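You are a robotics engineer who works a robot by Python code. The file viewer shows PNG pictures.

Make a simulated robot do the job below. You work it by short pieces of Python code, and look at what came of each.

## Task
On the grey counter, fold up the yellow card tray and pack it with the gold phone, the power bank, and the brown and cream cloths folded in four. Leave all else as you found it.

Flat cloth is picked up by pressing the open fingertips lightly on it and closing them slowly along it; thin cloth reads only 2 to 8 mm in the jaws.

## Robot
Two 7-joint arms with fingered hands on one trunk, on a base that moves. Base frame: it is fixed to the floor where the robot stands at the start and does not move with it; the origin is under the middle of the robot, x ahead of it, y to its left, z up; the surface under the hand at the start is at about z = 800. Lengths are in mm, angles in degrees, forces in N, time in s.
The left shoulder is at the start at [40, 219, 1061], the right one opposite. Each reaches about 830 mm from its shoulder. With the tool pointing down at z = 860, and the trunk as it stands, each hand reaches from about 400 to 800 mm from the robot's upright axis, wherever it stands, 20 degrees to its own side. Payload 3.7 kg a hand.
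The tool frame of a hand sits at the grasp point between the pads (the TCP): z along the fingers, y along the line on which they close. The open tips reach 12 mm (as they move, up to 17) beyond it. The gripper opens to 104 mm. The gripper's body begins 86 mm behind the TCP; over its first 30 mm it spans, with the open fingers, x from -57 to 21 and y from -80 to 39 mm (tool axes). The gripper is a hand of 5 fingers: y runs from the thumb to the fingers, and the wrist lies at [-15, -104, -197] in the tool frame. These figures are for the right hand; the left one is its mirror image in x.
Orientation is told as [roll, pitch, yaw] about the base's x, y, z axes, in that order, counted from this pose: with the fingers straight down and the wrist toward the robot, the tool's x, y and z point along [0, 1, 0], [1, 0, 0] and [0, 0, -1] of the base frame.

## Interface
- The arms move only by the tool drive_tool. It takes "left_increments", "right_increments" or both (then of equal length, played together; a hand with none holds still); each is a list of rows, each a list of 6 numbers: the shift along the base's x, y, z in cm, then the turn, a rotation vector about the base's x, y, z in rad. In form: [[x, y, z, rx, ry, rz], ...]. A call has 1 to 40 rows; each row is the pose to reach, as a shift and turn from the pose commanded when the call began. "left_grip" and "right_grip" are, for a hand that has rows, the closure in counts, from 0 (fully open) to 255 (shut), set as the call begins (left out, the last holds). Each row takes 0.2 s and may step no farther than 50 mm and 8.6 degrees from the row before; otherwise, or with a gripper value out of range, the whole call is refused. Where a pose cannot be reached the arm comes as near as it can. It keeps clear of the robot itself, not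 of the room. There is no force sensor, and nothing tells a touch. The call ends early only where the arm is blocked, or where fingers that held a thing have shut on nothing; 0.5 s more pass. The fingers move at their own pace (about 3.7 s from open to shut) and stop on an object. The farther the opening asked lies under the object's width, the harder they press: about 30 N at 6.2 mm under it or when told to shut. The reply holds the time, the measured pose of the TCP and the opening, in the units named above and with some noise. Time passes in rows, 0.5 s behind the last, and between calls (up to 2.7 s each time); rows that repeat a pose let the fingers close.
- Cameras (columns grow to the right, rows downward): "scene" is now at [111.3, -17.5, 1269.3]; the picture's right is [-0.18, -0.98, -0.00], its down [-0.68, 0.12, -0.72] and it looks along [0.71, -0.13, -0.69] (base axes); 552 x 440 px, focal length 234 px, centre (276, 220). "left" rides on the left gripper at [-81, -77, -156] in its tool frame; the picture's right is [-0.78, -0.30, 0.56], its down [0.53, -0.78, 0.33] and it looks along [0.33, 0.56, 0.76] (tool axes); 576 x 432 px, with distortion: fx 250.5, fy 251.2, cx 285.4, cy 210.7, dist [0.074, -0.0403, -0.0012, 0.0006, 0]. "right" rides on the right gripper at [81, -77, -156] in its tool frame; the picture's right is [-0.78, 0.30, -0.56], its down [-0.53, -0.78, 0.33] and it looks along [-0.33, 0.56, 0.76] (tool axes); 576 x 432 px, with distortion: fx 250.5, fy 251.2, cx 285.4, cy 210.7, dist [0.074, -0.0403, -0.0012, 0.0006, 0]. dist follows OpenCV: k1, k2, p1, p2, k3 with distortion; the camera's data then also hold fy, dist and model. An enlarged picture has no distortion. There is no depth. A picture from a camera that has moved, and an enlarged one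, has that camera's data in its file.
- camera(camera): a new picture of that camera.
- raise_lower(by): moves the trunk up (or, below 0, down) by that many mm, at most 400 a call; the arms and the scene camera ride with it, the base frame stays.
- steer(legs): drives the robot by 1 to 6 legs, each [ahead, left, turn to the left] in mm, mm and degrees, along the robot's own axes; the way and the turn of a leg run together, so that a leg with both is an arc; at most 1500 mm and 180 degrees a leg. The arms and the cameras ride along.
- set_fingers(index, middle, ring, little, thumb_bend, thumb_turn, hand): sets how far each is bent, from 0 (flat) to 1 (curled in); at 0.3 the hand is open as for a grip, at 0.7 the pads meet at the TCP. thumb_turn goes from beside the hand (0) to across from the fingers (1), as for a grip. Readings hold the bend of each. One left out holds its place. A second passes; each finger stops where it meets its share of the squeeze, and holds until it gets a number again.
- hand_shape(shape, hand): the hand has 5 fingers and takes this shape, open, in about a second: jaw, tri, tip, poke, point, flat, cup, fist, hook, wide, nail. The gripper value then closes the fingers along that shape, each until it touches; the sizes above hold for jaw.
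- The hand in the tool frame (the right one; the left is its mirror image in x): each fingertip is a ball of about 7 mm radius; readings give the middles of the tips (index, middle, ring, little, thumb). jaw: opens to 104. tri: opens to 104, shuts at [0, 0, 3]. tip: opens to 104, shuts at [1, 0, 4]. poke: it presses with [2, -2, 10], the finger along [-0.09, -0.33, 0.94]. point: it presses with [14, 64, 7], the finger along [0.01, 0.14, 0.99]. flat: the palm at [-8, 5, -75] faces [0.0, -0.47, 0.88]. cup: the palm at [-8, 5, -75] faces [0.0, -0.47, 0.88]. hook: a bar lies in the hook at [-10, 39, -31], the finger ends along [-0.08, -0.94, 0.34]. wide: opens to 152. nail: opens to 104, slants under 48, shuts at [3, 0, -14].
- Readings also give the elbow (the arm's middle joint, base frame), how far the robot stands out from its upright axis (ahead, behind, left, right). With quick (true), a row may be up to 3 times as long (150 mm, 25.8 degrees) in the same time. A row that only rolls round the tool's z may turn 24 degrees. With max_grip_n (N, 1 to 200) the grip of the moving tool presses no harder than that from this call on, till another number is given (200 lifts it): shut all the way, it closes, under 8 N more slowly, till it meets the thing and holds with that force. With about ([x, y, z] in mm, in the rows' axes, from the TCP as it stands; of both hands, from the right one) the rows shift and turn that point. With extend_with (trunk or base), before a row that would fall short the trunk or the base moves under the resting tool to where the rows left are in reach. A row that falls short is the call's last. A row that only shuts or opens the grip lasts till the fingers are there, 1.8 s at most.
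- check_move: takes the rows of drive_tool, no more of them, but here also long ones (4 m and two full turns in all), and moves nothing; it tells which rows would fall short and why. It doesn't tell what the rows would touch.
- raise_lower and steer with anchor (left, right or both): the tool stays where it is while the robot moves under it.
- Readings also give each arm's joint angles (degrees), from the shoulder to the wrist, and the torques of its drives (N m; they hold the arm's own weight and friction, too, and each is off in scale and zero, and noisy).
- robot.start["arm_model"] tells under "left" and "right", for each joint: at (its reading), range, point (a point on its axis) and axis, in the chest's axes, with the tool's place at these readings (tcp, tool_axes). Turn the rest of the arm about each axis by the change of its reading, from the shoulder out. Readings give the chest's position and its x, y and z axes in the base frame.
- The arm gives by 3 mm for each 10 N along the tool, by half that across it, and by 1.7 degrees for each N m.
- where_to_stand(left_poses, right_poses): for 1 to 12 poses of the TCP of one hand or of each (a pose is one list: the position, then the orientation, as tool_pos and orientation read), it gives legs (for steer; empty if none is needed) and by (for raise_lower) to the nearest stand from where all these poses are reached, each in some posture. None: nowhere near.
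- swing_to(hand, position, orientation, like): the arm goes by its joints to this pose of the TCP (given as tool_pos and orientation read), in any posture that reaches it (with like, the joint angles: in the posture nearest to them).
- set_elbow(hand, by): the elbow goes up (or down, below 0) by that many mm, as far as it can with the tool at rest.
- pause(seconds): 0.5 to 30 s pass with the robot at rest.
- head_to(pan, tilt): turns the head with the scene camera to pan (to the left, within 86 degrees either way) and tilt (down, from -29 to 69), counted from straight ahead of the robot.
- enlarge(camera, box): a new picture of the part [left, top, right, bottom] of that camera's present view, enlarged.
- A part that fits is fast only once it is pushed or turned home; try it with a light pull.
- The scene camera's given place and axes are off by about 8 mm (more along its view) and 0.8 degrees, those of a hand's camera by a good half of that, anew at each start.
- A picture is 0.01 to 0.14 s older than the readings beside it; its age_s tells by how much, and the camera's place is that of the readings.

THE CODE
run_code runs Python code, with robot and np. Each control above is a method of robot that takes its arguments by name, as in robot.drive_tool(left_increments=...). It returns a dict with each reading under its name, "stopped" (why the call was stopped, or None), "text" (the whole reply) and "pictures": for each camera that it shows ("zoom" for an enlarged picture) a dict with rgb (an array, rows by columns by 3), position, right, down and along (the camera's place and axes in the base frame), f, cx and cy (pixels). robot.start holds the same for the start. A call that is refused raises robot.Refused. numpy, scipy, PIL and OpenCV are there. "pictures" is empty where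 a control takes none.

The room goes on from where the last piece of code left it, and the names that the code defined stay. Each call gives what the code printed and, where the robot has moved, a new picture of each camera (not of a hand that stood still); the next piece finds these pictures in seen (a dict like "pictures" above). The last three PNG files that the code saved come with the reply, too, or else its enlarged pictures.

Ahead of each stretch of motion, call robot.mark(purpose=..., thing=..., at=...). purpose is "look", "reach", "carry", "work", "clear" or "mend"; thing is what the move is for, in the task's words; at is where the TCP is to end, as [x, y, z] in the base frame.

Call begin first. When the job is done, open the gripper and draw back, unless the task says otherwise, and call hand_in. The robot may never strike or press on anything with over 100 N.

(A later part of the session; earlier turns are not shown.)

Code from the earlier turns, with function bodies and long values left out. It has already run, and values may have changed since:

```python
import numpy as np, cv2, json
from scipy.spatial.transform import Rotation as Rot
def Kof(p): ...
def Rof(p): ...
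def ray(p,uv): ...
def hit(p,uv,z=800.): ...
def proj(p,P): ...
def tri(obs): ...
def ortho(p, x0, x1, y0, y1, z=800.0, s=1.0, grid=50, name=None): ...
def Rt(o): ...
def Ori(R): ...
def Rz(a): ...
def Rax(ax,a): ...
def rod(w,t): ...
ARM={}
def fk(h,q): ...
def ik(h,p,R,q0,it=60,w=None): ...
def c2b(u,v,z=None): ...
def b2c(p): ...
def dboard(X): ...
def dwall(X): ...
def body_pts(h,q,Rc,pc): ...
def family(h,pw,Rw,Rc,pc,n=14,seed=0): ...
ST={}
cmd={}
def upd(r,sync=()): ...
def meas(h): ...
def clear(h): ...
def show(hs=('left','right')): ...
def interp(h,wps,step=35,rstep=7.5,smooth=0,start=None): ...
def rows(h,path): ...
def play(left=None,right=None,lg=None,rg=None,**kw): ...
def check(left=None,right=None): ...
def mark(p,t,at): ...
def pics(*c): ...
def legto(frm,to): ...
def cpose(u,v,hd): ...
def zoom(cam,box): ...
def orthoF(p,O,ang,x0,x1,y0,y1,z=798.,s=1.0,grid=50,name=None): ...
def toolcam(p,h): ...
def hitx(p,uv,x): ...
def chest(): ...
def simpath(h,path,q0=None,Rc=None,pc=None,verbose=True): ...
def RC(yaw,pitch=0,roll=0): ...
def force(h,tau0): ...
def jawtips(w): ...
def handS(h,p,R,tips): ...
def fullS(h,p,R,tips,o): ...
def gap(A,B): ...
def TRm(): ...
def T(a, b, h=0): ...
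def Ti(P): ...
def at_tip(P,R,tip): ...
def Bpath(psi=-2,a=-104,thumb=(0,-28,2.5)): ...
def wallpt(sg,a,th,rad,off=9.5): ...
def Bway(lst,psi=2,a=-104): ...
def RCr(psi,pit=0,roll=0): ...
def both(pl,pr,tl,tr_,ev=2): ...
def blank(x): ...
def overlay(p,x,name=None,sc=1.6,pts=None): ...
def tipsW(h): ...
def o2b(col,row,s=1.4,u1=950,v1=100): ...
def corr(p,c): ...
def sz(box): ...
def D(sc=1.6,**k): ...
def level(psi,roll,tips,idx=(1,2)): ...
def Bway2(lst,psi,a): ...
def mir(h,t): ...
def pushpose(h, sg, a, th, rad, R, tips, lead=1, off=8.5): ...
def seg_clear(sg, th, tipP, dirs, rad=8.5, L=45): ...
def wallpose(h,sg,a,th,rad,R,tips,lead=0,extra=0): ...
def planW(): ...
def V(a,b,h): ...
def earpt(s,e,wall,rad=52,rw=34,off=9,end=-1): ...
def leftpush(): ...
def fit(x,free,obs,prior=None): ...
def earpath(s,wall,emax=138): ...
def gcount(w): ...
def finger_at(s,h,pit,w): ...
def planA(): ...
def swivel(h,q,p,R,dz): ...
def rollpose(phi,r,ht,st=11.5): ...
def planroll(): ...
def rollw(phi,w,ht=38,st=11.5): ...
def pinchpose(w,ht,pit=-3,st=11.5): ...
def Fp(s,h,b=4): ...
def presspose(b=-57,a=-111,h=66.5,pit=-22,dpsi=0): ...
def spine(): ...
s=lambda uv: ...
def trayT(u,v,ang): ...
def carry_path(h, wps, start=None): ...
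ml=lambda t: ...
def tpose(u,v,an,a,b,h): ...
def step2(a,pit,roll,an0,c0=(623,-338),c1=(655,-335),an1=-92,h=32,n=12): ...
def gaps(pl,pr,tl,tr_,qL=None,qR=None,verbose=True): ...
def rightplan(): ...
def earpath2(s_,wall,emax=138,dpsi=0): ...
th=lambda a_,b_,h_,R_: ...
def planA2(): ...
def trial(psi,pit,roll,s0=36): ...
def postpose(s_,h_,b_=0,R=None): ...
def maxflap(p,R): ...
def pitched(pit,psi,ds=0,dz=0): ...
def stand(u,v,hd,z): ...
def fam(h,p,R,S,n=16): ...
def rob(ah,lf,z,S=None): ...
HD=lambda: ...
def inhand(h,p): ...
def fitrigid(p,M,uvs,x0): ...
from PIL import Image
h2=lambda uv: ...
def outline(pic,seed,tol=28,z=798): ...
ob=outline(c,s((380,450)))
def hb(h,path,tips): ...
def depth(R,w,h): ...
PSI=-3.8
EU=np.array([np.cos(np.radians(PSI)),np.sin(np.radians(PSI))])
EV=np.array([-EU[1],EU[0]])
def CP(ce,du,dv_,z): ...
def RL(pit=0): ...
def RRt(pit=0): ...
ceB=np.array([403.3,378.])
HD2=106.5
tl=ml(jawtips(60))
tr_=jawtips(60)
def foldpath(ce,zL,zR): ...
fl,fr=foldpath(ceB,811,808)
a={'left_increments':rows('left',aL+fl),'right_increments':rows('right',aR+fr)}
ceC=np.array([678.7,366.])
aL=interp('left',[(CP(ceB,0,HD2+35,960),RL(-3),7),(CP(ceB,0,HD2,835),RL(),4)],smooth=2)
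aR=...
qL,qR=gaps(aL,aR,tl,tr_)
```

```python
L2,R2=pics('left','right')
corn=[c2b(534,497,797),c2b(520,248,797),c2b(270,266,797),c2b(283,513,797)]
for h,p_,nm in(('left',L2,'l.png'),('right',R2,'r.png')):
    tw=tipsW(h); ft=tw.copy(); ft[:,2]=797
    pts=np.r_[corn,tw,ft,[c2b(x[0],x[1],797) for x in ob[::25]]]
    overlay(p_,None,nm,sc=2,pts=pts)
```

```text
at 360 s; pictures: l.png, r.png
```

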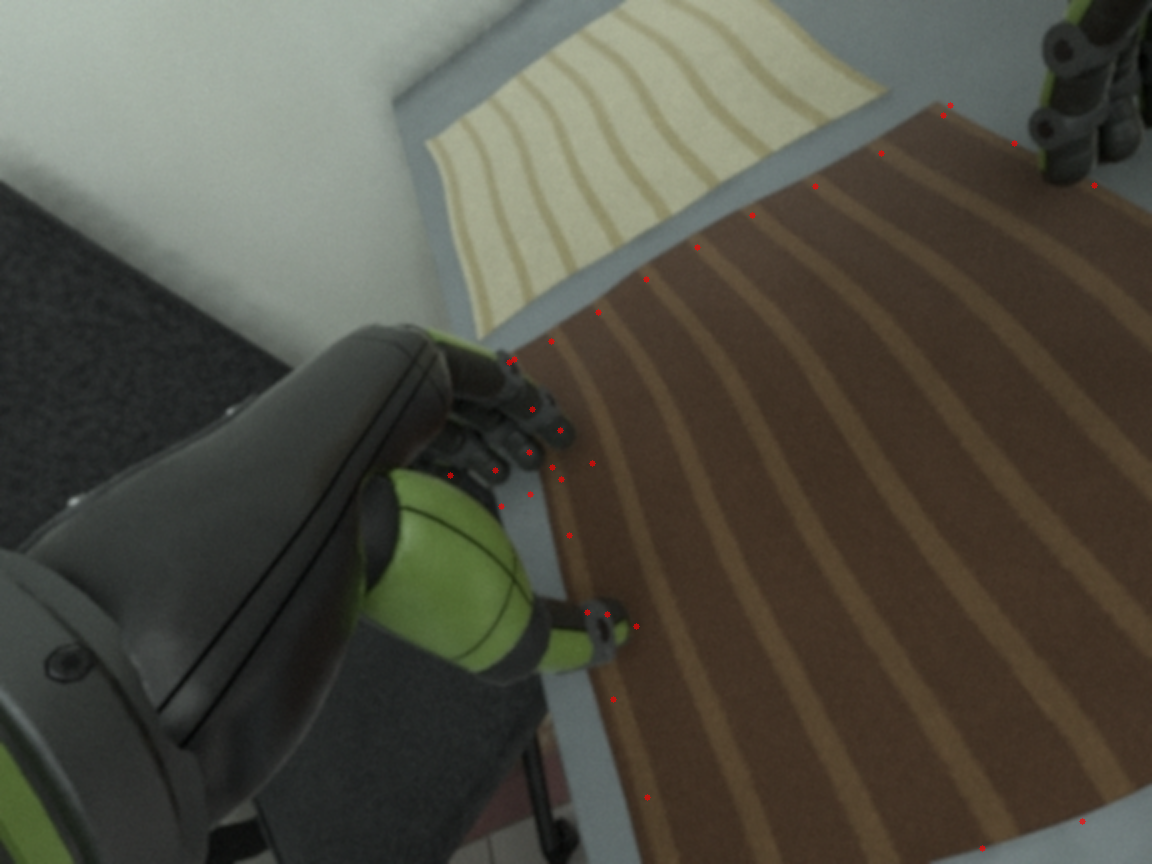

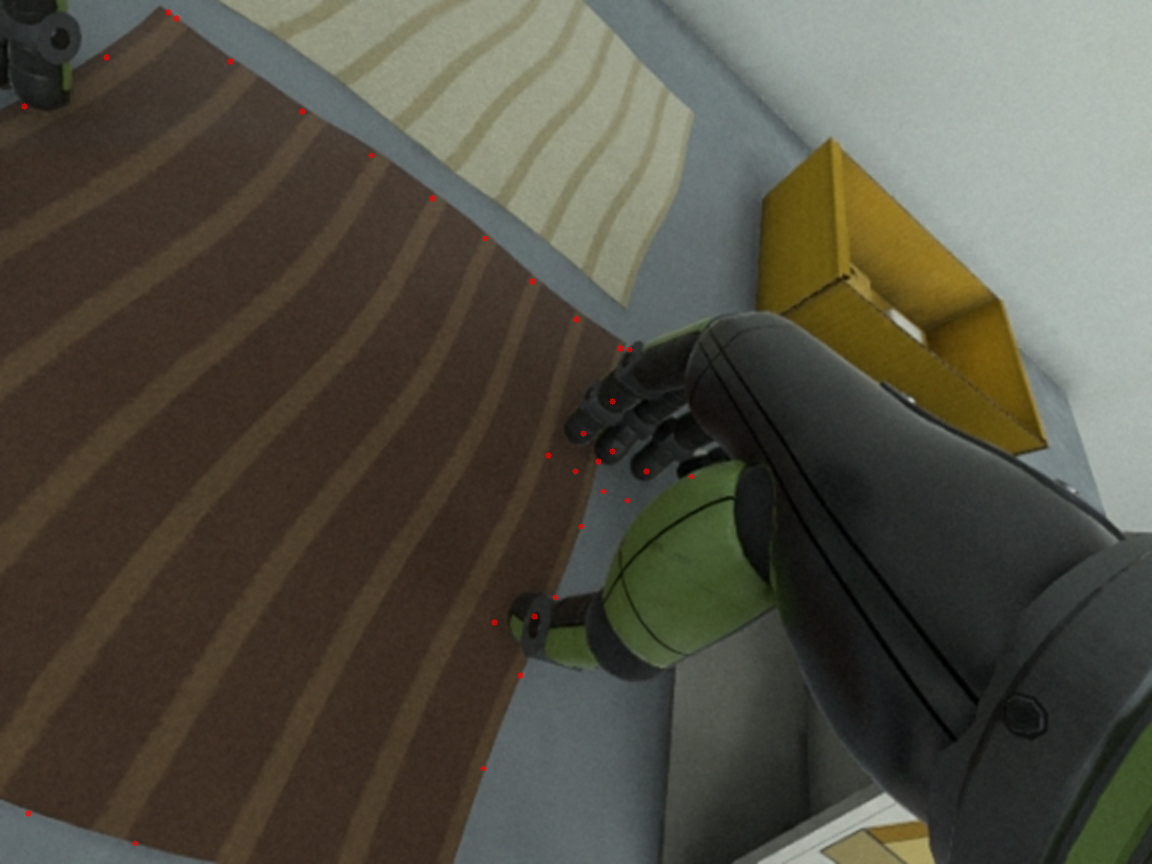

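```python
tauL=np.array(ST['left_joint torques']); tauR=np.array(ST['right_joint torques'])
pL=CP(ceB,3,HD2-2,810.5); pR=CP(ceB,1,-HD2,807)
mark('reach','brown cloth',pL)
r=play(interp('left',[(pL+[0,0,7],RL(),1),(pL,RL(),2)]),interp('right',[(pR+[0,0,7],RRt(),1),(pR,RRt(),2)])); show()
for h,t0 in(('left',tauL),('right',tauR)): print(h,ST[h+'_fingertips'],ST[h+'_bend'],[b2c(x).round(1).tolist() for x in tipsW(h)],force(h,t0).round(1))
```

```text
t 360.6 stopped None base [-42.0, 403.0, -11.0] chest z 1210.4
left pos [495.7 400.5 813. ] c [414.4 484.1 813. ] ori [-11.2, -1.4, -13.9] err [1.5 1.8 2.5] w 60.2 jaw
    q [72.9, 36.4, -106.2, 96.0, 29.8, -45.6, 91.1] elbow c [ 181.6  777.  1127. ] clear board 219 wall 467
right pos [439.9 196.8 809.1] c [396.7 273.7 809.1] ori [2.7, -0.4, -14.2] err [-0.2  2.1  2.1] w 58.3 jaw
    q [25.8, 19.8, -40.1, 98.8, 7.4, -76.9, 46.0] elbow c [ 66.9  72.4 945. ] clear board 14 wall 487
left [[-6.5, 37.6, 3.5], [11.1, 35.6, 4.0], [28.1, 37.5, 0.4], [42.2, 39.1, -12.2], [-0.6, -38.0, 3.4]] [0.47, 0.48, 0.47, 0.47, 0.47, 1.0] [[451.6, 474.9, 811.7], [450.7, 492.1, 807.8], [453.6, 509.3, 808.1], [455.9, 525.5, 817.7], [376.5, 485.1, 808.9]] [-0.6  0.7  5.4]
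right [[4.6, 37.0, 4.4], [-10.5, 37.3, 3.0], [-28.2, 36.4, 0.4], [-42.1, 38.8, -11.7], [0.0, -38.0, 2.2]] [0.47, 0.47, 0.47, 0.47, 0.49, 1.0] [[433.9, 276.1, 805.2], [433.2, 260.9, 805.9], [431.2, 243.2, 807.6], [432.6, 228.7, 819.1], [358.8, 276.2, 806.6]] [2.1 0.7 2.3]
at 361 s; pictures: scene, right, left
```

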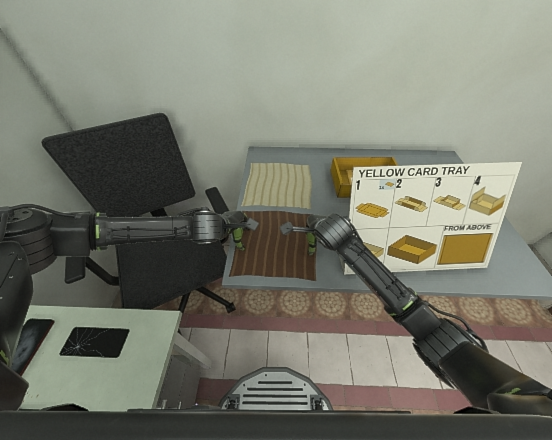

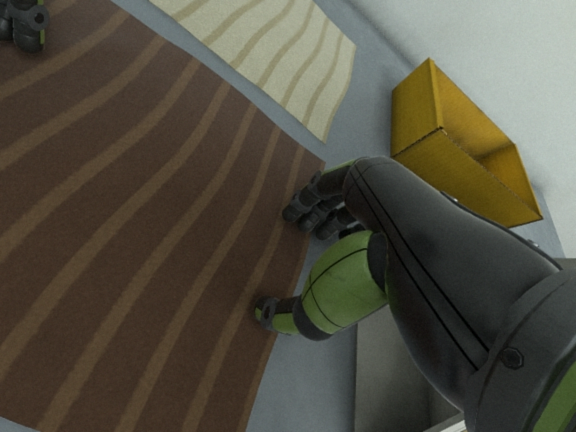

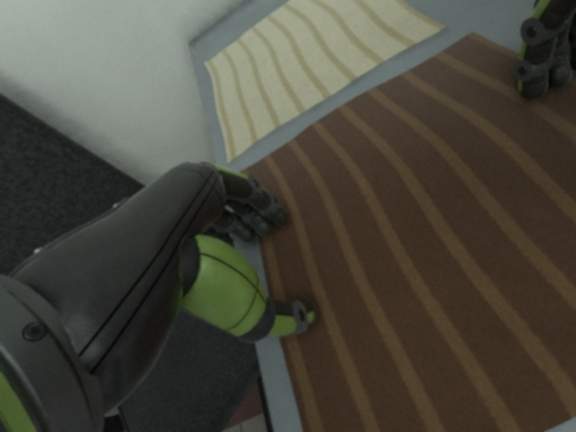

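```python
mark('work','brown cloth',pL)
pL=pL-[0,0,.7]; pR=pR-[0,0,.7]
r=play([(pL,RL(-1))]*10,[(pR,RRt(-1))]*10,lg=255,rg=255,max_grip_n=15); show()
for h,t0 in(('left',tauL),('right',tauR)): print(h,ST[h+'_fingertips'],ST[h+'_bend'],force(h,t0).round(1))
c1=sz([205,175,345,300]); overlay(c1,None,'a.png')
```

```text
t 363.1 stopped None base [-42.0, 403.0, -11.0] chest z 1210.3
left pos [496.  400.2 813.2] c [414.8 483.9 813.2] ori [-11.1, -2.4, -14.1] err [1.8 1.5 3.4] w 0.0 jaw
    q [72.4, 36.6, -105.9, 96.4, 27.8, -45.7, 91.9] elbow c [ 180.   778.8 1125. ] clear board 219 wall 468
right pos [440.8 196.5 809.1] c [397.6 273.5 809.1] ori [2.7, -1.0, -14.2] err [0.7 1.8 2.8] w 15.5 jaw
    q [25.6, 19.8, -40.2, 98.9, 6.9, -76.4, 46.2] elbow c [ 65.9  72.2 944.1] clear board 15 wall 487
left [[-6.1, 1.4, 2.8], [10.3, 4.0, 3.4], [26.8, 0.5, -0.3], [43.0, 2.1, -12.3], [-0.1, -11.8, 2.8]] [0.71, 0.71, 0.72, 0.72, 0.68, 1.0] [ 2.3 -0.8  5.5]
right [[5.5, 0.3, 2.5], [-11.0, 6.3, 2.5], [-28.5, -0.7, 0.9], [-42.7, 4.0, -12.0], [1.4, -31.0, 3.1]] [0.71, 0.71, 0.71, 0.71, 0.55, 1.0] [2.5 0.2 4.2]
at 363 s; pictures: scene, right, left, a.png
```

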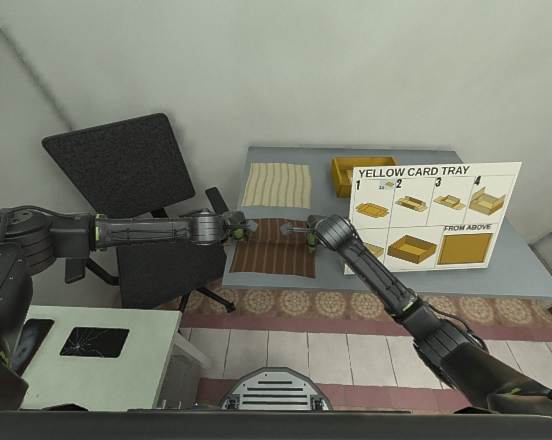

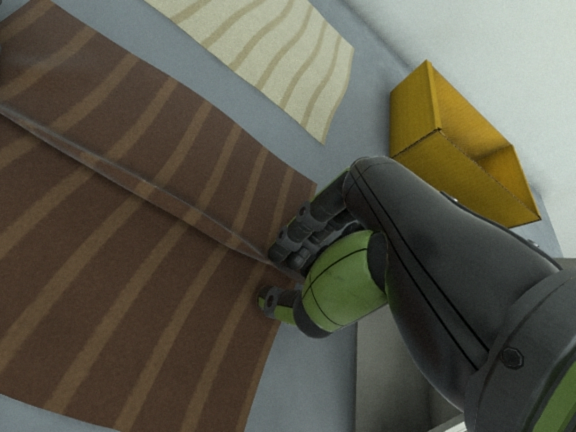

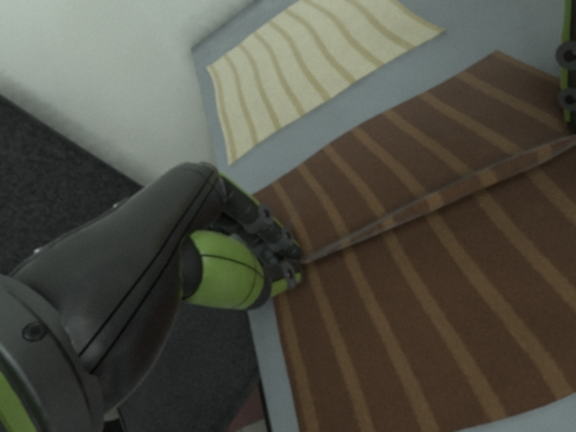

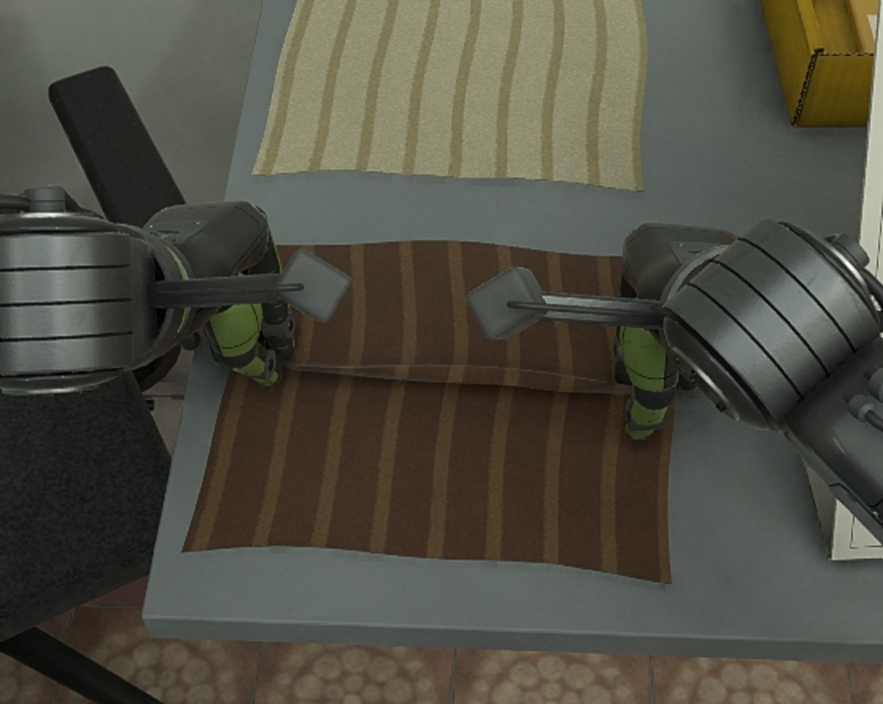

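```python
z1=zoom('right',[200,190,360,350]); z2=zoom('left',[230,190,390,350])
Image.fromarray(z1['rgb']).save('r.png'); Image.fromarray(z2['rgb']).save('l.png')
print(ST['text'][:1500])
```

```text
t: 363.1
left_tool_pos: [496.0, 400.2, 813.2]
left_orientation: [-11.1, -2.4, -14.1]
left_width: 0.0
left_shape: jaw
left_bend: [0.71, 0.71, 0.72, 0.72, 0.68, 1.0]
left_fingertips: [[-6.1, 1.4, 2.8], [10.3, 4.0, 3.4], [26.8, 0.5, -0.3], [43.0, 2.1, -12.3], [-0.1, -11.8, 2.8]]
left_joint angles: [72.4, 36.6, -105.9, 96.4, 27.8, -45.7, 91.9]
left_joint torques: [8.77, -0.49, 3.8, 2.03, -0.11, 0.13, -0.19]
left_elbow: [318.9, 733.0, 1125.0]
right_tool_pos: [440.8, 196.5, 809.1]
right_orientation: [2.7, -1.0, -14.2]
right_width: 15.5
right_shape: jaw
right_bend: [0.71, 0.71, 0.71, 0.71, 0.55, 1.0]
right_fingertips: [[5.5, 0.3, 2.5], [-11.0, 6.3, 2.5], [-28.5, -0.7, 0.9], [-42.7, 4.0, -12.0], [1.4, -31.0, 3.1]]
right_joint angles: [25.6, 19.8, -40.2, 98.9, 6.9, -76.4, 46.2]
right_joint torques: [8.76, 1.75, 2.44, 4.57, -0.2, -0.05, 0.02]
right_elbow: [78.0, 59.0, 944.1]
left joints allow a turn about the tool's z of: [130.0, -150.0]
right joints allow a turn about the tool's z of: [90.0, -160.0]
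trunk travel left (down, up): [-449.0, 23.0]
robot x, y, heading: [-42.0, 403.0, -11.0]
stands out: [580.0, 310.0, 460.0, 390.0]
chest position: [-40.5, 403.1, 1210.3]
chest axes: [[0.9814, -0.192, -0.0017], [0.192, 0.9814, -0.0003], [0.0017, -0.0001, 1.0]]
head pan, tilt: [0.1, 49.9]
at 365 s; pictures: r.png, l.png
```

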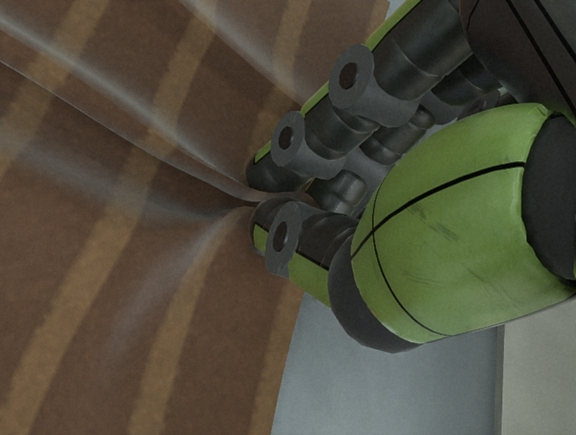

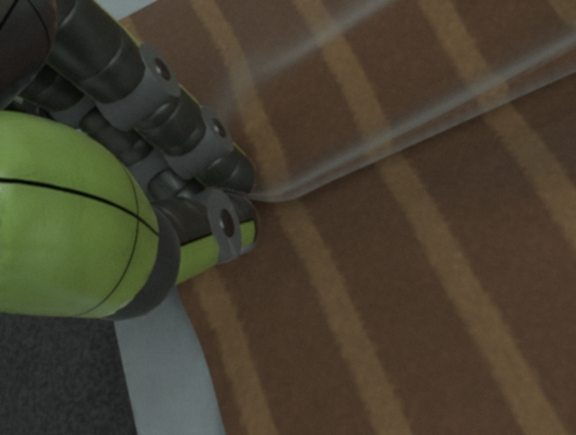

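```python
rr=robot.camera(camera='right'); print(rr['text'][:900])
L3,R3=pics('left','right'); c1=sz([205,175,345,300]); overlay(c1,None,'a.png'); overlay(L3,None,'l.png',sc=2); overlay(R3,None,'r.png',sc=2)
```

```text
taken
at 365 s; pictures: a.png, l.png, r.png
```

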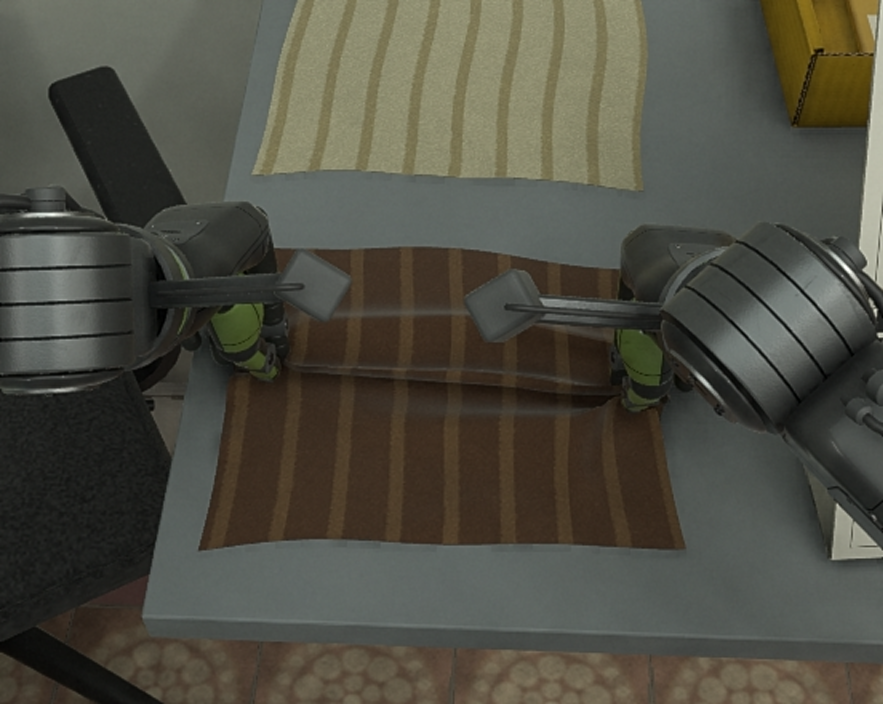

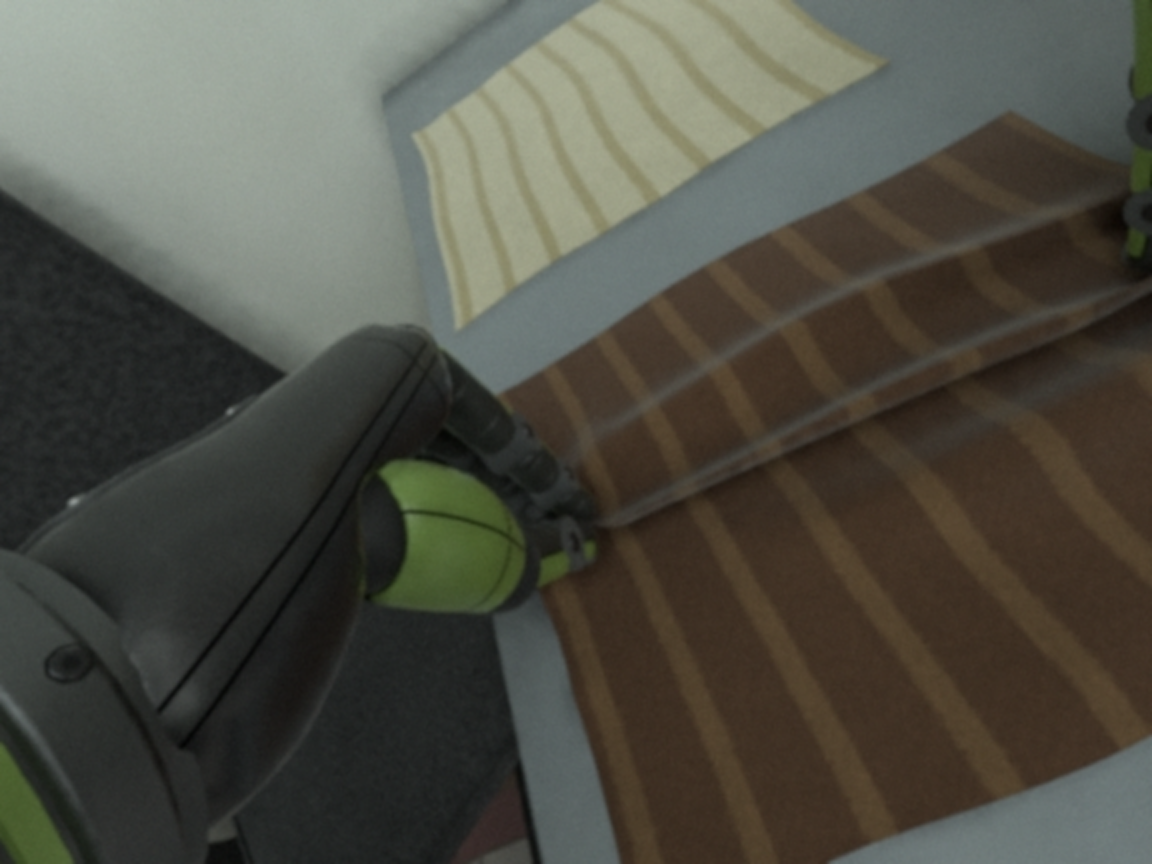

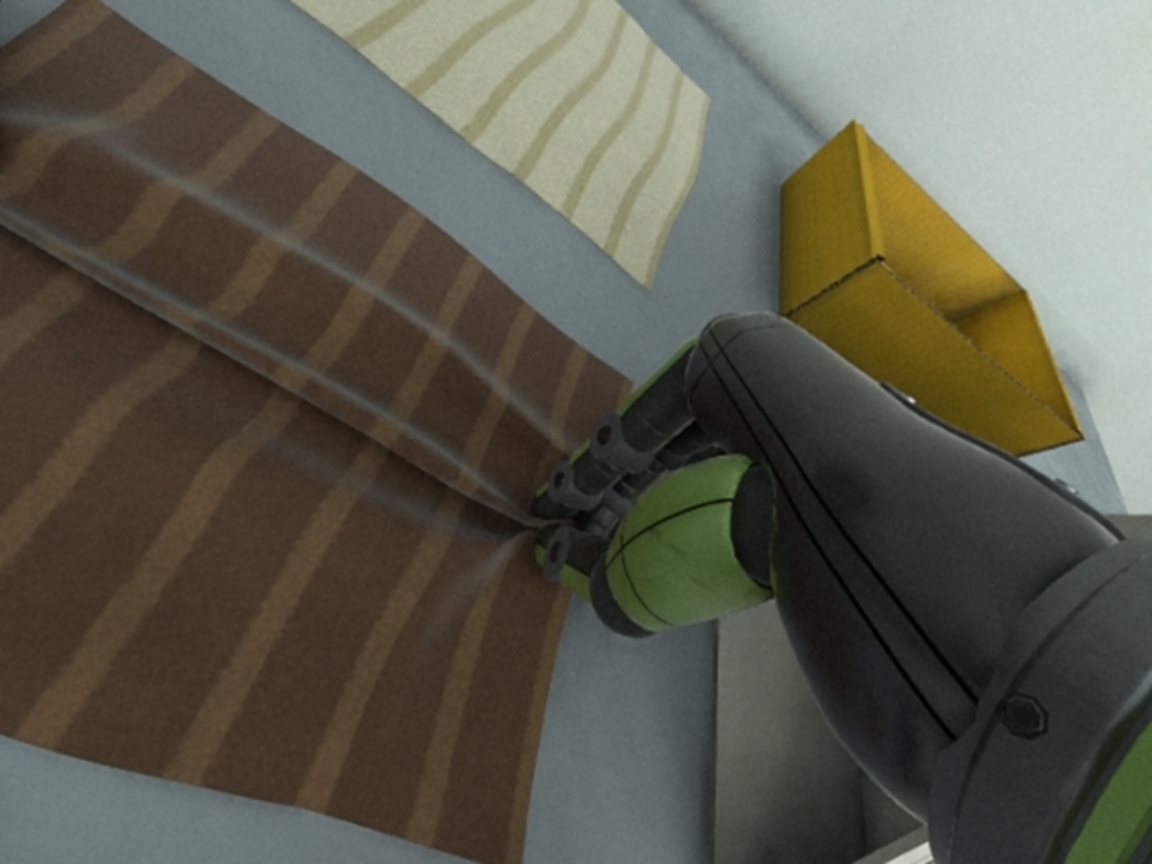

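```python
print([b2c(hit(c1,s(uv),798)[0]).round().tolist() for uv in [(200,550),(250,543),(640,547),(685,548),(277,249),(420,247),(620,270)]])
print('L FR',b2c(hit(L3,h2((1009,112)),798)[0]).round(),'R FL,FR',b2c(hit(R3,h2((631,381)),798)[0]).round())
```

```text
[[294.0, 506.0, 798.0], [298.0, 481.0, 798.0], [295.0, 281.0, 798.0], [294.0, 258.0, 798.0], [494.0, 482.0, 798.0], [496.0, 395.0, 798.0], [477.0, 275.0, 798.0]]
L FR [484. 254. 798.] R FL,FR [480. 256. 798.]
at 365 s; pictures: none, as the robot has not moved
```

```python
mark('mend','brown cloth',pL)
r=upd(robot.set_fingers(thumb_bend=0.52,hand='left')); print(ST['left_fingertips'],ST['left_bend'],ST['right_fingertips'],ST['right_width'])
RL2=lambda pit=0: Rot.from_rotvec(c2b(EV[0],EV[1],0)*np.radians(pit)).as_matrix()@RCr(PSI,-3.5,-5)
print(robot.check_move(left_increments=rows('left',[(pL,RL2())]))['text'][:200])
L4=pics('left')[0]; z2=zoom('left',[230,190,390,350]); Image.fromarray(z2['rgb']).save('l.png')
c1=sz([205,175,345,300]); overlay(c1,None,'a.png')
print([b2c(hit(c1,s(uv),798)[0]).round().tolist() for uv in [(250,543)]])
```

```text
[[-3.1, -10.7, -1.9], [10.6, -4.5, 0.9], [27.2, -1.2, 0.4], [42.5, 1.2, -11.9], [-1.3, -39.9, 3.4]] [0.75, 0.73, 0.72, 0.72, 0.51, 1.0] [[9.6, -2.0, 3.7], [-11.0, -2.0, 2.1], [-28.5, -0.7, 0.9], [-42.0, 1.3, -11.6], [1.5, -13.8, 2.0]] 0.0
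every row is in reach
left fingertips at the last pose, as now bent (base frame): [[483.0, 400.0, 811.0], [493.0, 412.0, 807.0], [500.0, 427.0, 807.0], [506.0, 443.0, 818.0], [453.0, 410.0, 804.0]]
[[298.0, 481.0, 798.0]]
at 367 s; pictures: scene, right, l.png, a.png
```

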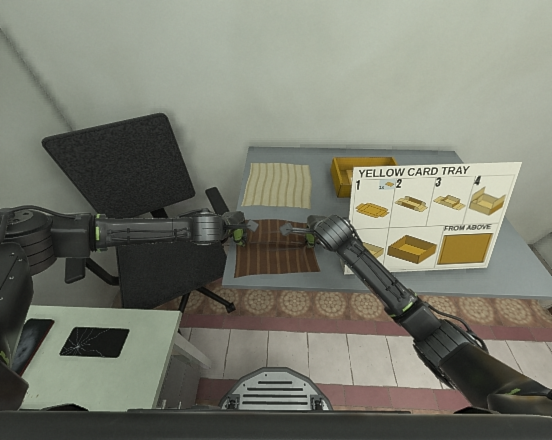

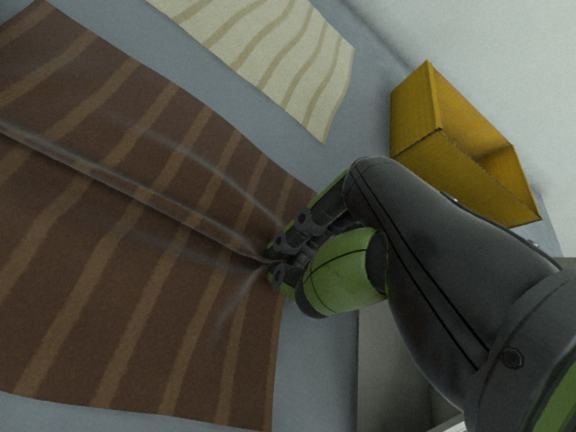

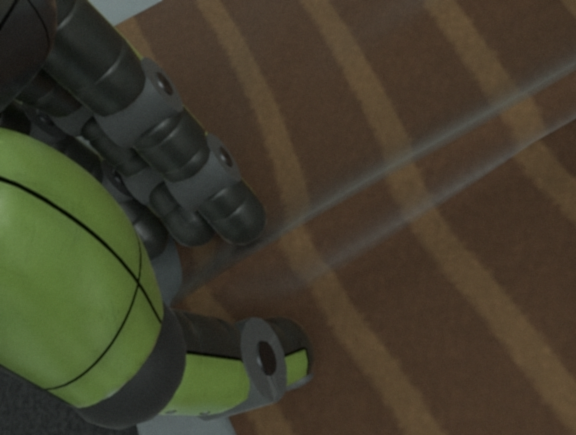

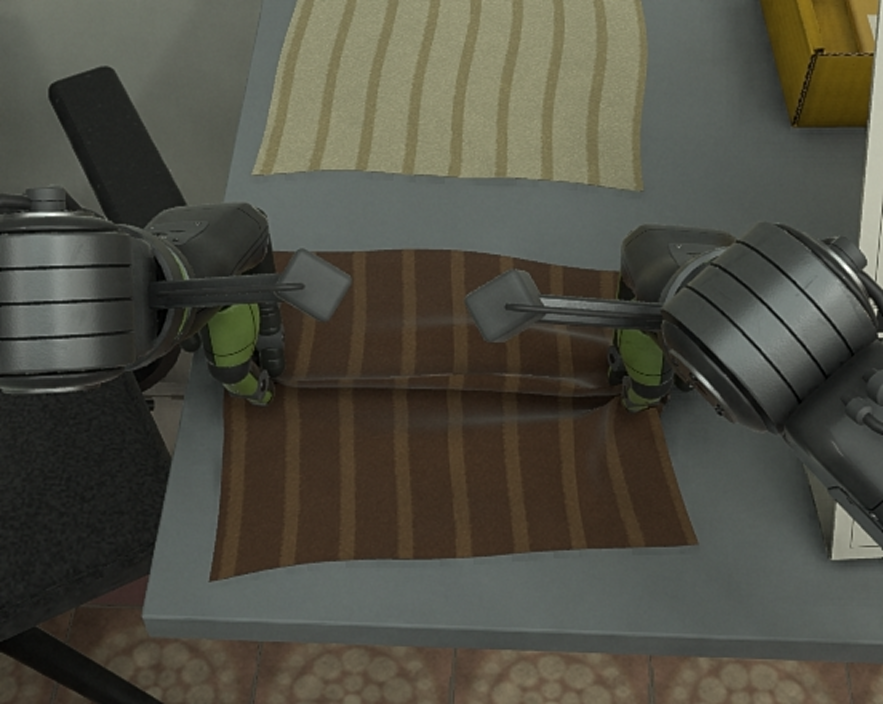

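```python
print('cam corners',[b2c(hit(c1,s(uv),990)[0]).round().tolist() for uv in [(352,287),(467,297)]])
e=[b2c(hit(c1,s(uv),798)[0]).round().tolist() for uv in [(211,580),(240,573),(277,252),(225,395),(697,545),(620,271)]]; print(e)
RL3=lambda pit=0: Rot.from_rotvec(c2b(EV[0],EV[1],0)*np.radians(pit)).as_matrix()@RCr(PSI,-1,-3.5)
p0=cmd['left'][0]; um=(e[1][0]+e[2][0])/2; print(um)
p1=c2b(um-1,484,833)
path=interp('left',[(p0+[0,0,22],RL(-1),2),(p1,RL3(),4)],smooth=1)
print(robot.check_move(left_increments=rows('left',path))['text'][:200])
mark('mend','brown cloth',p1)
r=play(path,None,lg=gcount(38)); show(); print(ST['left_fingertips'],ST['right_fingertips'])
c1=sz([205,175,345,300]); overlay(c1,None,'a.png')
```

```text
cam corners [[314.0, 419.0, 990.0], [308.0, 372.0, 990.0]]
[[278.0, 499.0, 798.0], [281.0, 484.0, 798.0], [492.0, 482.0, 798.0], [389.0, 503.0, 798.0], [296.0, 252.0, 798.0], [476.0, 275.0, 798.0]]
386.5
every row is in reach
left fingertips at the last pose, as now bent (base frame): [[457.0, 407.0, 835.0], [467.0, 419.0, 831.0], [472.0, 434.0, 832.0], [479.0, 450.0, 842.0], [445.0, 416.0, 830.0]]
t 368.4 stopped None base [-42.0, 403.0, -11.0] chest z 1210.9
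left pos [467.6 408.5 833. ] c [385.3 486.9 833. ] ori [-3.5, -1.1, -14.1] err [0.4 2.9 0. ] w 39.1 jaw
    q [76.3, 36.0, -107.9, 104.7, 29.8, -58.8, 91.6] elbow c [ 187.9  775.1 1142. ] clear board 210 wall 496
right pos [440.1 197.5 809.1] c [396.7 274.4 809.1] ori [2.7, -1.0, -14.2] err [0.  2.8 2.8] w 0.0 jaw
    q [25.4, 19.8, -40.3, 99.0, 6.7, -76.2, 46.3] elbow c [ 65.   71.9 944.9] clear board 15 wall 488
[[-5.9, 25.8, 4.4], [10.9, 25.7, 4.2], [27.0, 26.8, -0.4], [41.8, 28.8, -12.4], [0.2, -27.2, 3.0]] [[9.6, -2.0, 3.7], [-10.5, -3.2, 3.1], [-28.5, -0.7, 0.9], [-42.0, 1.3, -11.6], [1.5, -13.8, 2.0]]
at 368 s; pictures: scene, left, a.png
```

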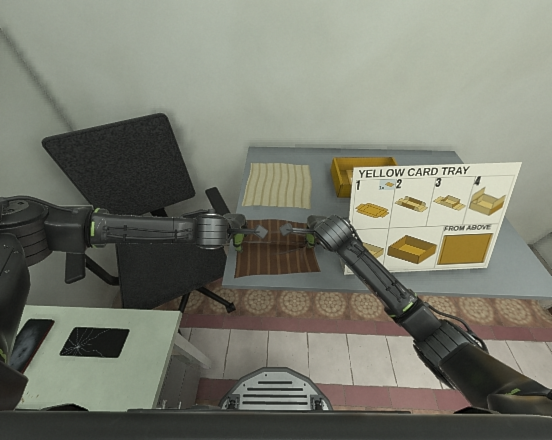

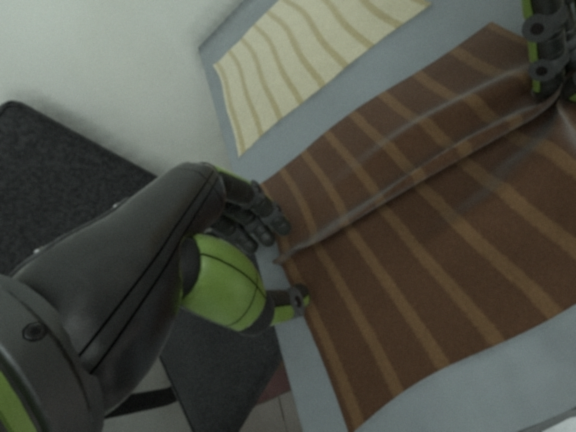

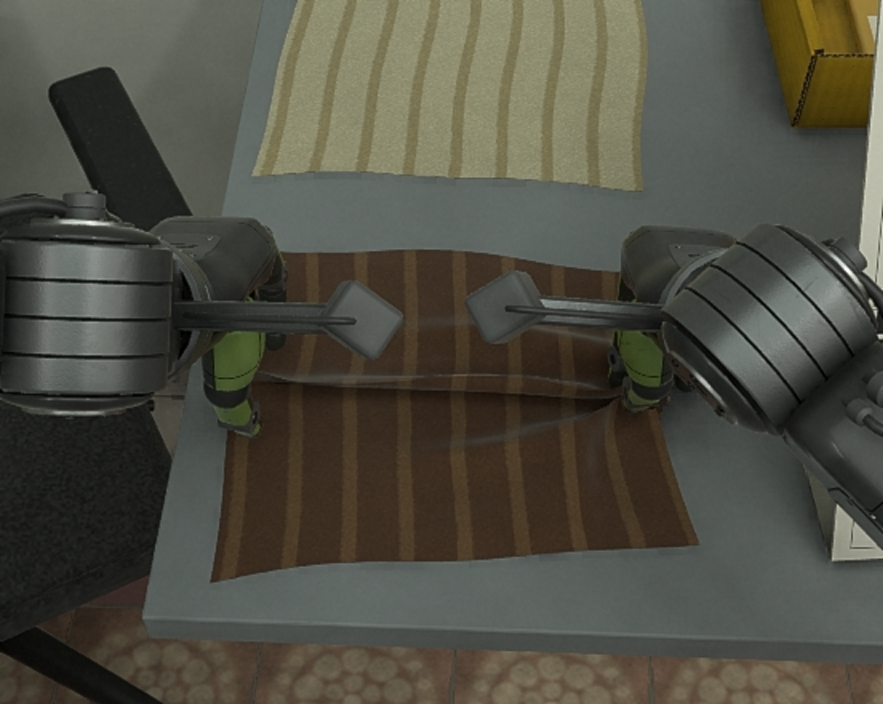

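```python
L4=pics('left')[0]
tw=tipsW('left'); ft=tw.copy(); ft[:,2]=800
overlay(L4,None,'l.png',sc=2,pts=np.r_[tw,ft])
print([b2c(x).round().tolist() for x in ft])
for z in(797,800): print(z,[b2c(hit(L4,uv,z)[0]).round().tolist() for uv in [(262,183),(275,174),(352,432),(375,416),(283,265)]])
```

```text
[[411.0, 479.0, 800.0], [412.0, 496.0, 800.0], [414.0, 512.0, 800.0], [417.0, 527.0, 800.0], [358.0, 489.0, 800.0]]
797 [[500.0, 495.0, 797.0], [499.0, 476.0, 797.0], [280.0, 503.0, 797.0], [282.0, 485.0, 797.0], [399.0, 507.0, 797.0]]
800 [[497.0, 493.0, 800.0], [496.0, 475.0, 800.0], [280.0, 502.0, 800.0], [283.0, 484.0, 800.0], [398.0, 505.0, 800.0]]
at 368 s; pictures: l.png
```

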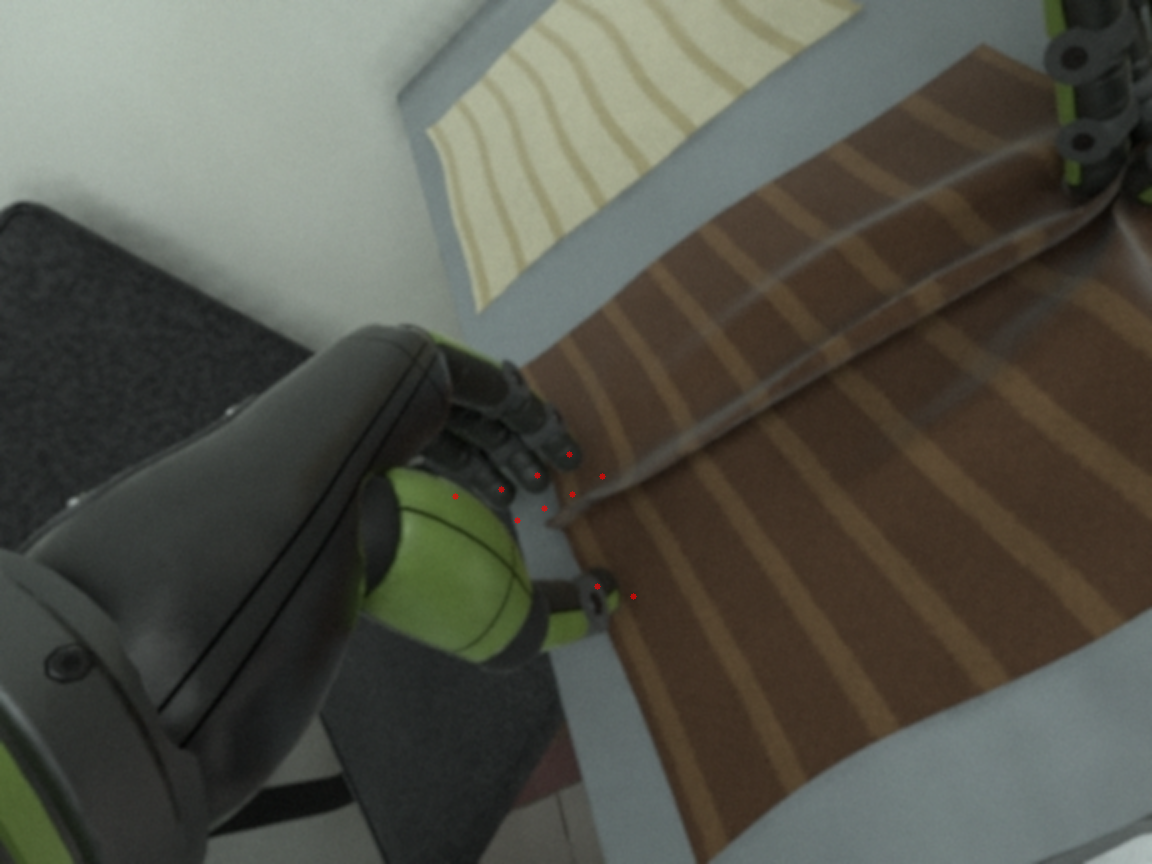

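```python
pL=c2b(390.5,481.5,810.0)
mark('mend','brown cloth',pL)
r=play(interp('left',[(pL+[0,0,8],RL3(-.5),1),(pL,RL3(-.5),1)]),None); show(('left',))
r=play([(pL,RL3(-1.0))]*8,None,lg=255,max_grip_n=15); show(); print(ST['left_fingertips'],ST['right_fingertips'])
c1=sz([205,175,345,300]); overlay(c1,None,'a.png')
```

```text
t 369.1 stopped None base [-42.0, 403.0, -11.0] chest z 1211.0
left pos [472.4 404.4 812.5] c [390.8 483.7 812.5] ori [-3.5, -1.6, -14.1] err [0.7 2.1 2.5] w 39.4 jaw
    q [73.5, 34.3, -107.9, 101.0, 27.1, -57.0, 92.2] elbow c [ 188.1  768.3 1128. ] clear board 203 wall 492
t 371.2 stopped None base [-42.0, 403.0, -11.0] chest z 1211.0
left pos [473.1 403.1 812.9] c [391.7 482.6 812.9] ori [-3.7, -2.1, -14.1] err [1.4 0.8 2.9] w 0.0 jaw
    q [73.3, 34.3, -107.7, 101.0, 26.4, -56.9, 92.5] elbow c [ 188.2  767.2 1127. ] clear board 203 wall 492
right pos [440.  197.3 809.1] c [396.7 274.2 809.1] ori [2.7, -1.0, -14.2] err [-0.1  2.6  2.8] w 0.0 jaw
    q [25.5, 19.8, -40.3, 98.9, 6.7, -76.2, 46.3] elbow c [ 65.9  72.3 945. ] clear board 15 wall 488
[[-5.5, 3.4, 3.2], [11.8, 2.5, 3.3], [28.4, -0.2, 1.3], [43.2, 2.3, -12.0], [-0.9, -12.3, 3.1]] [[9.6, -2.0, 3.7], [-11.7, -3.4, 2.8], [-28.5, -0.7, 0.9], [-42.0, 1.3, -11.6], [1.5, -13.8, 2.0]]
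at 371 s; pictures: scene, left, a.png
```

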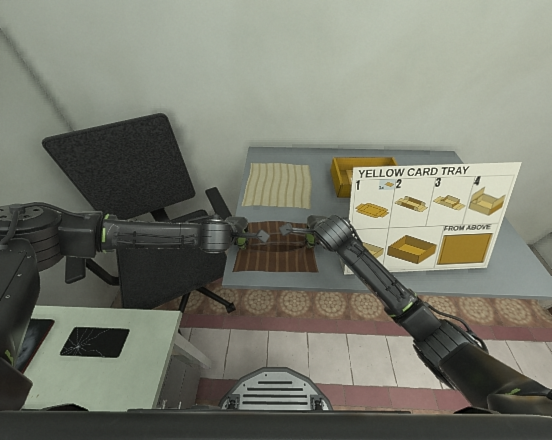

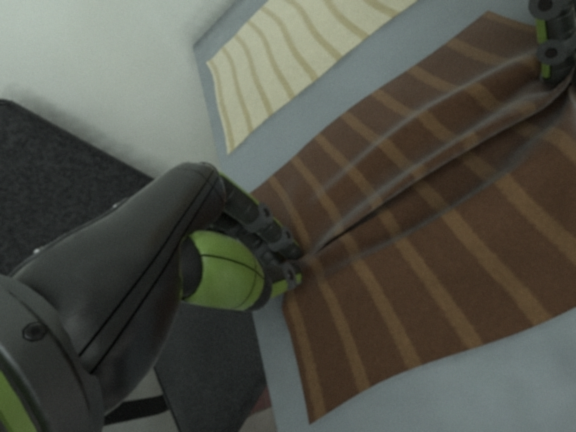

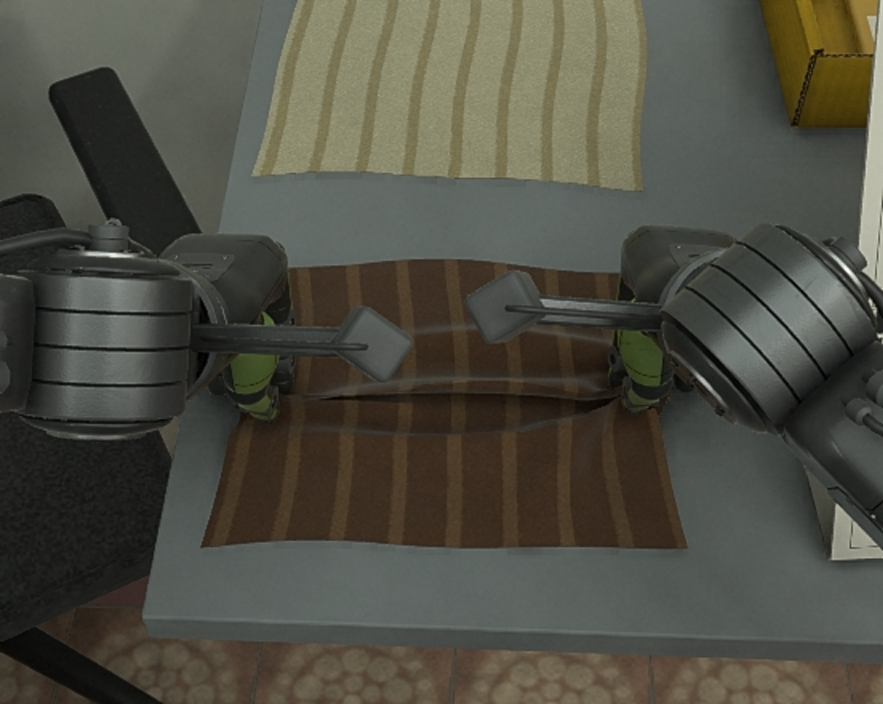

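```python
def RotV(a): return Rot.from_rotvec(c2b(EV[0],EV[1],0)*np.radians(a)).as_matrix()
B0={h:cmd[h] for h in('left','right')}
def both(W,base=None,smooth=1,ex=None):
    base=base or B0; out={}
    for h in('left','right'):
        p,R=base[h]; e=(ex or {}).get(h,np.zeros(3))
        out[h]=interp(h,[(p+c2b(du,dv_,dz)+e*min(1,dz/60 if i<2 else 1),RotV(pi)@R,n) for i,(du,dv_,dz,pi,n) in enumerate(W)],smooth=smooth)
    return out['left'],out['right']
EXB={'left':c2b(8,2,0),'right':c2b(0,0,0)}
fl,fr=both([(2,3,25,0,2),(18,10,80,-4,3),(48,14,118,-10,2),(62,14,122,-14,1)],ex=EXB)
gaps(fl,fr,ml(jawtips(0)),jawtips(0)); print('hand-board',hb('right',fr,jawtips(0)))
print(robot.check_move(left_increments=rows('left',fl),right_increments=rows('right',fr))['text'][:100])
mark('work','brown cloth',fl[-1][0])
r=play(fl,fr); show()
c1=sz([205,150,345,300]); overlay(c1,None,'a.png')
```

```text
left end q [  82.9   38.5 -103.5  104.1   24.   -57.6   90. ] elbow c [ 185.8  788.1 1174.6] min board 203 wall 442 err 0.0
right end q [ 35.7  17.6 -39.3 102.    2.6 -78.5  45.7] elbow c [112.6  84.3 972.6] min board 12 wall 444 err 0.0
gaps [-3, -3, -3, -3, -3, -3, -3, -3]
hand-board 19.980498239511746
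every row is in reach
left fingertips at the last pose, as now bent (base frame): [[546.0, 400.0, 92
t 374.1 stopped None base [-42.0, 403.0, -11.0] chest z 1211.6
left pos [543.8 407.3 931.5] c [460.5 499.6 931.5] ori [-3.3, -16.1, -14.2] err [ 0.3  2.1 -0.5] w 0.0 jaw
    q [83.5, 39.1, -104.2, 105.2, 23.4, -57.9, 90.7] elbow c [ 185.2  790.1 1178. ] clear board 223 wall 444
right pos [502.9 198.3 928.4] c [458.3 286.6 928.4] ori [2.8, -15.0, -14.1] err [-0.7  1.1  0.1] w 0.0 jaw
    q [35.5, 17.6, -39.5, 103.0, 2.3, -79.1, 45.8] elbow c [112.   82.8 972. ] clear board 26 wall 447
at 374 s; pictures: scene, right, left, a.png
```

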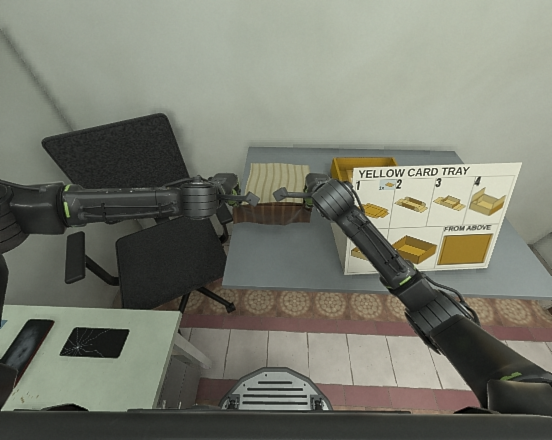

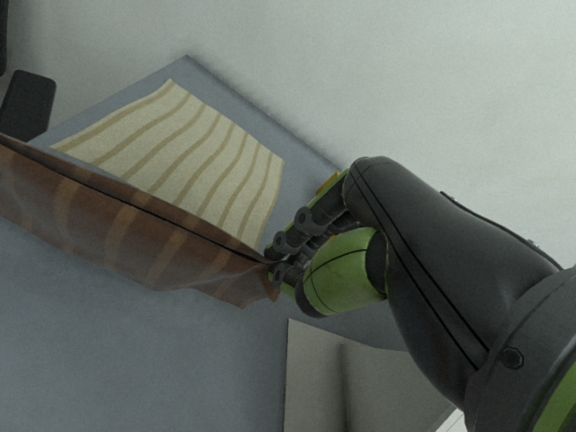

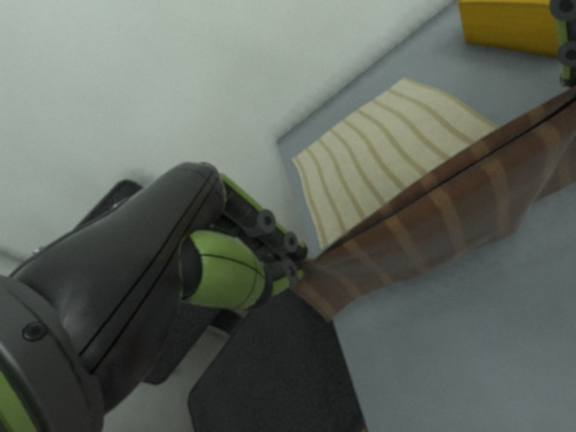

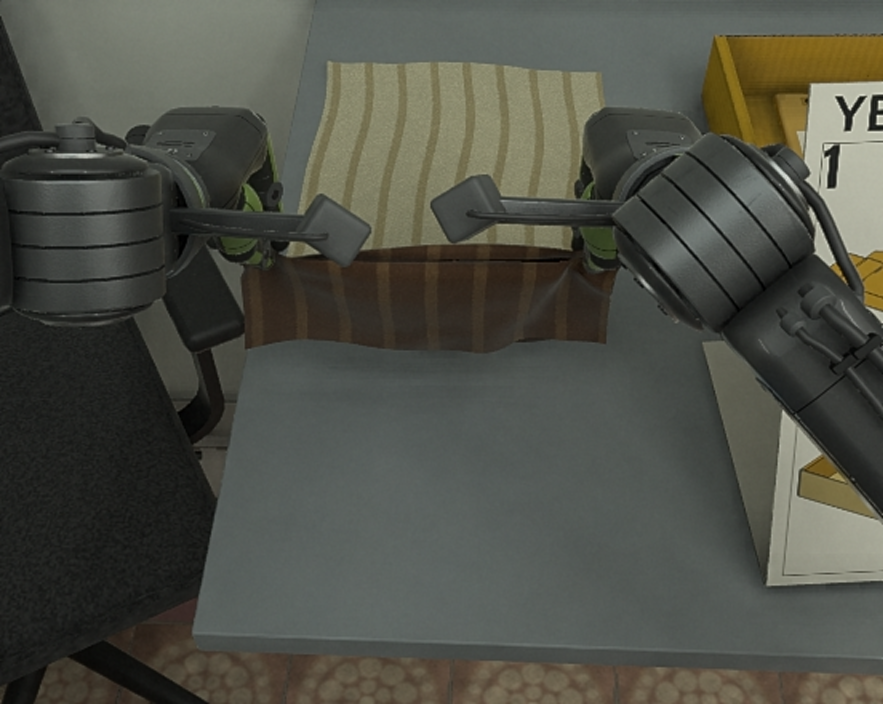

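```python
z1=zoom('right',[0,100,330,340]); z2=zoom('left',[260,70,576,340]); c2=sz([225,185,320,235])
for z,nm in((z1,'r.png'),(z2,'l.png'),(c2,'a.png')):
    im=np.clip((z['rgb']/255.)**.7*255*1.15,0,255).astype(np.uint8); Image.fromarray(cv2.resize(im,None,fx=1.8,fy=1.8,interpolation=cv2.INTER_CUBIC)).save(nm)
```

```text
at 375 s; pictures: r.png, l.png, a.png
```

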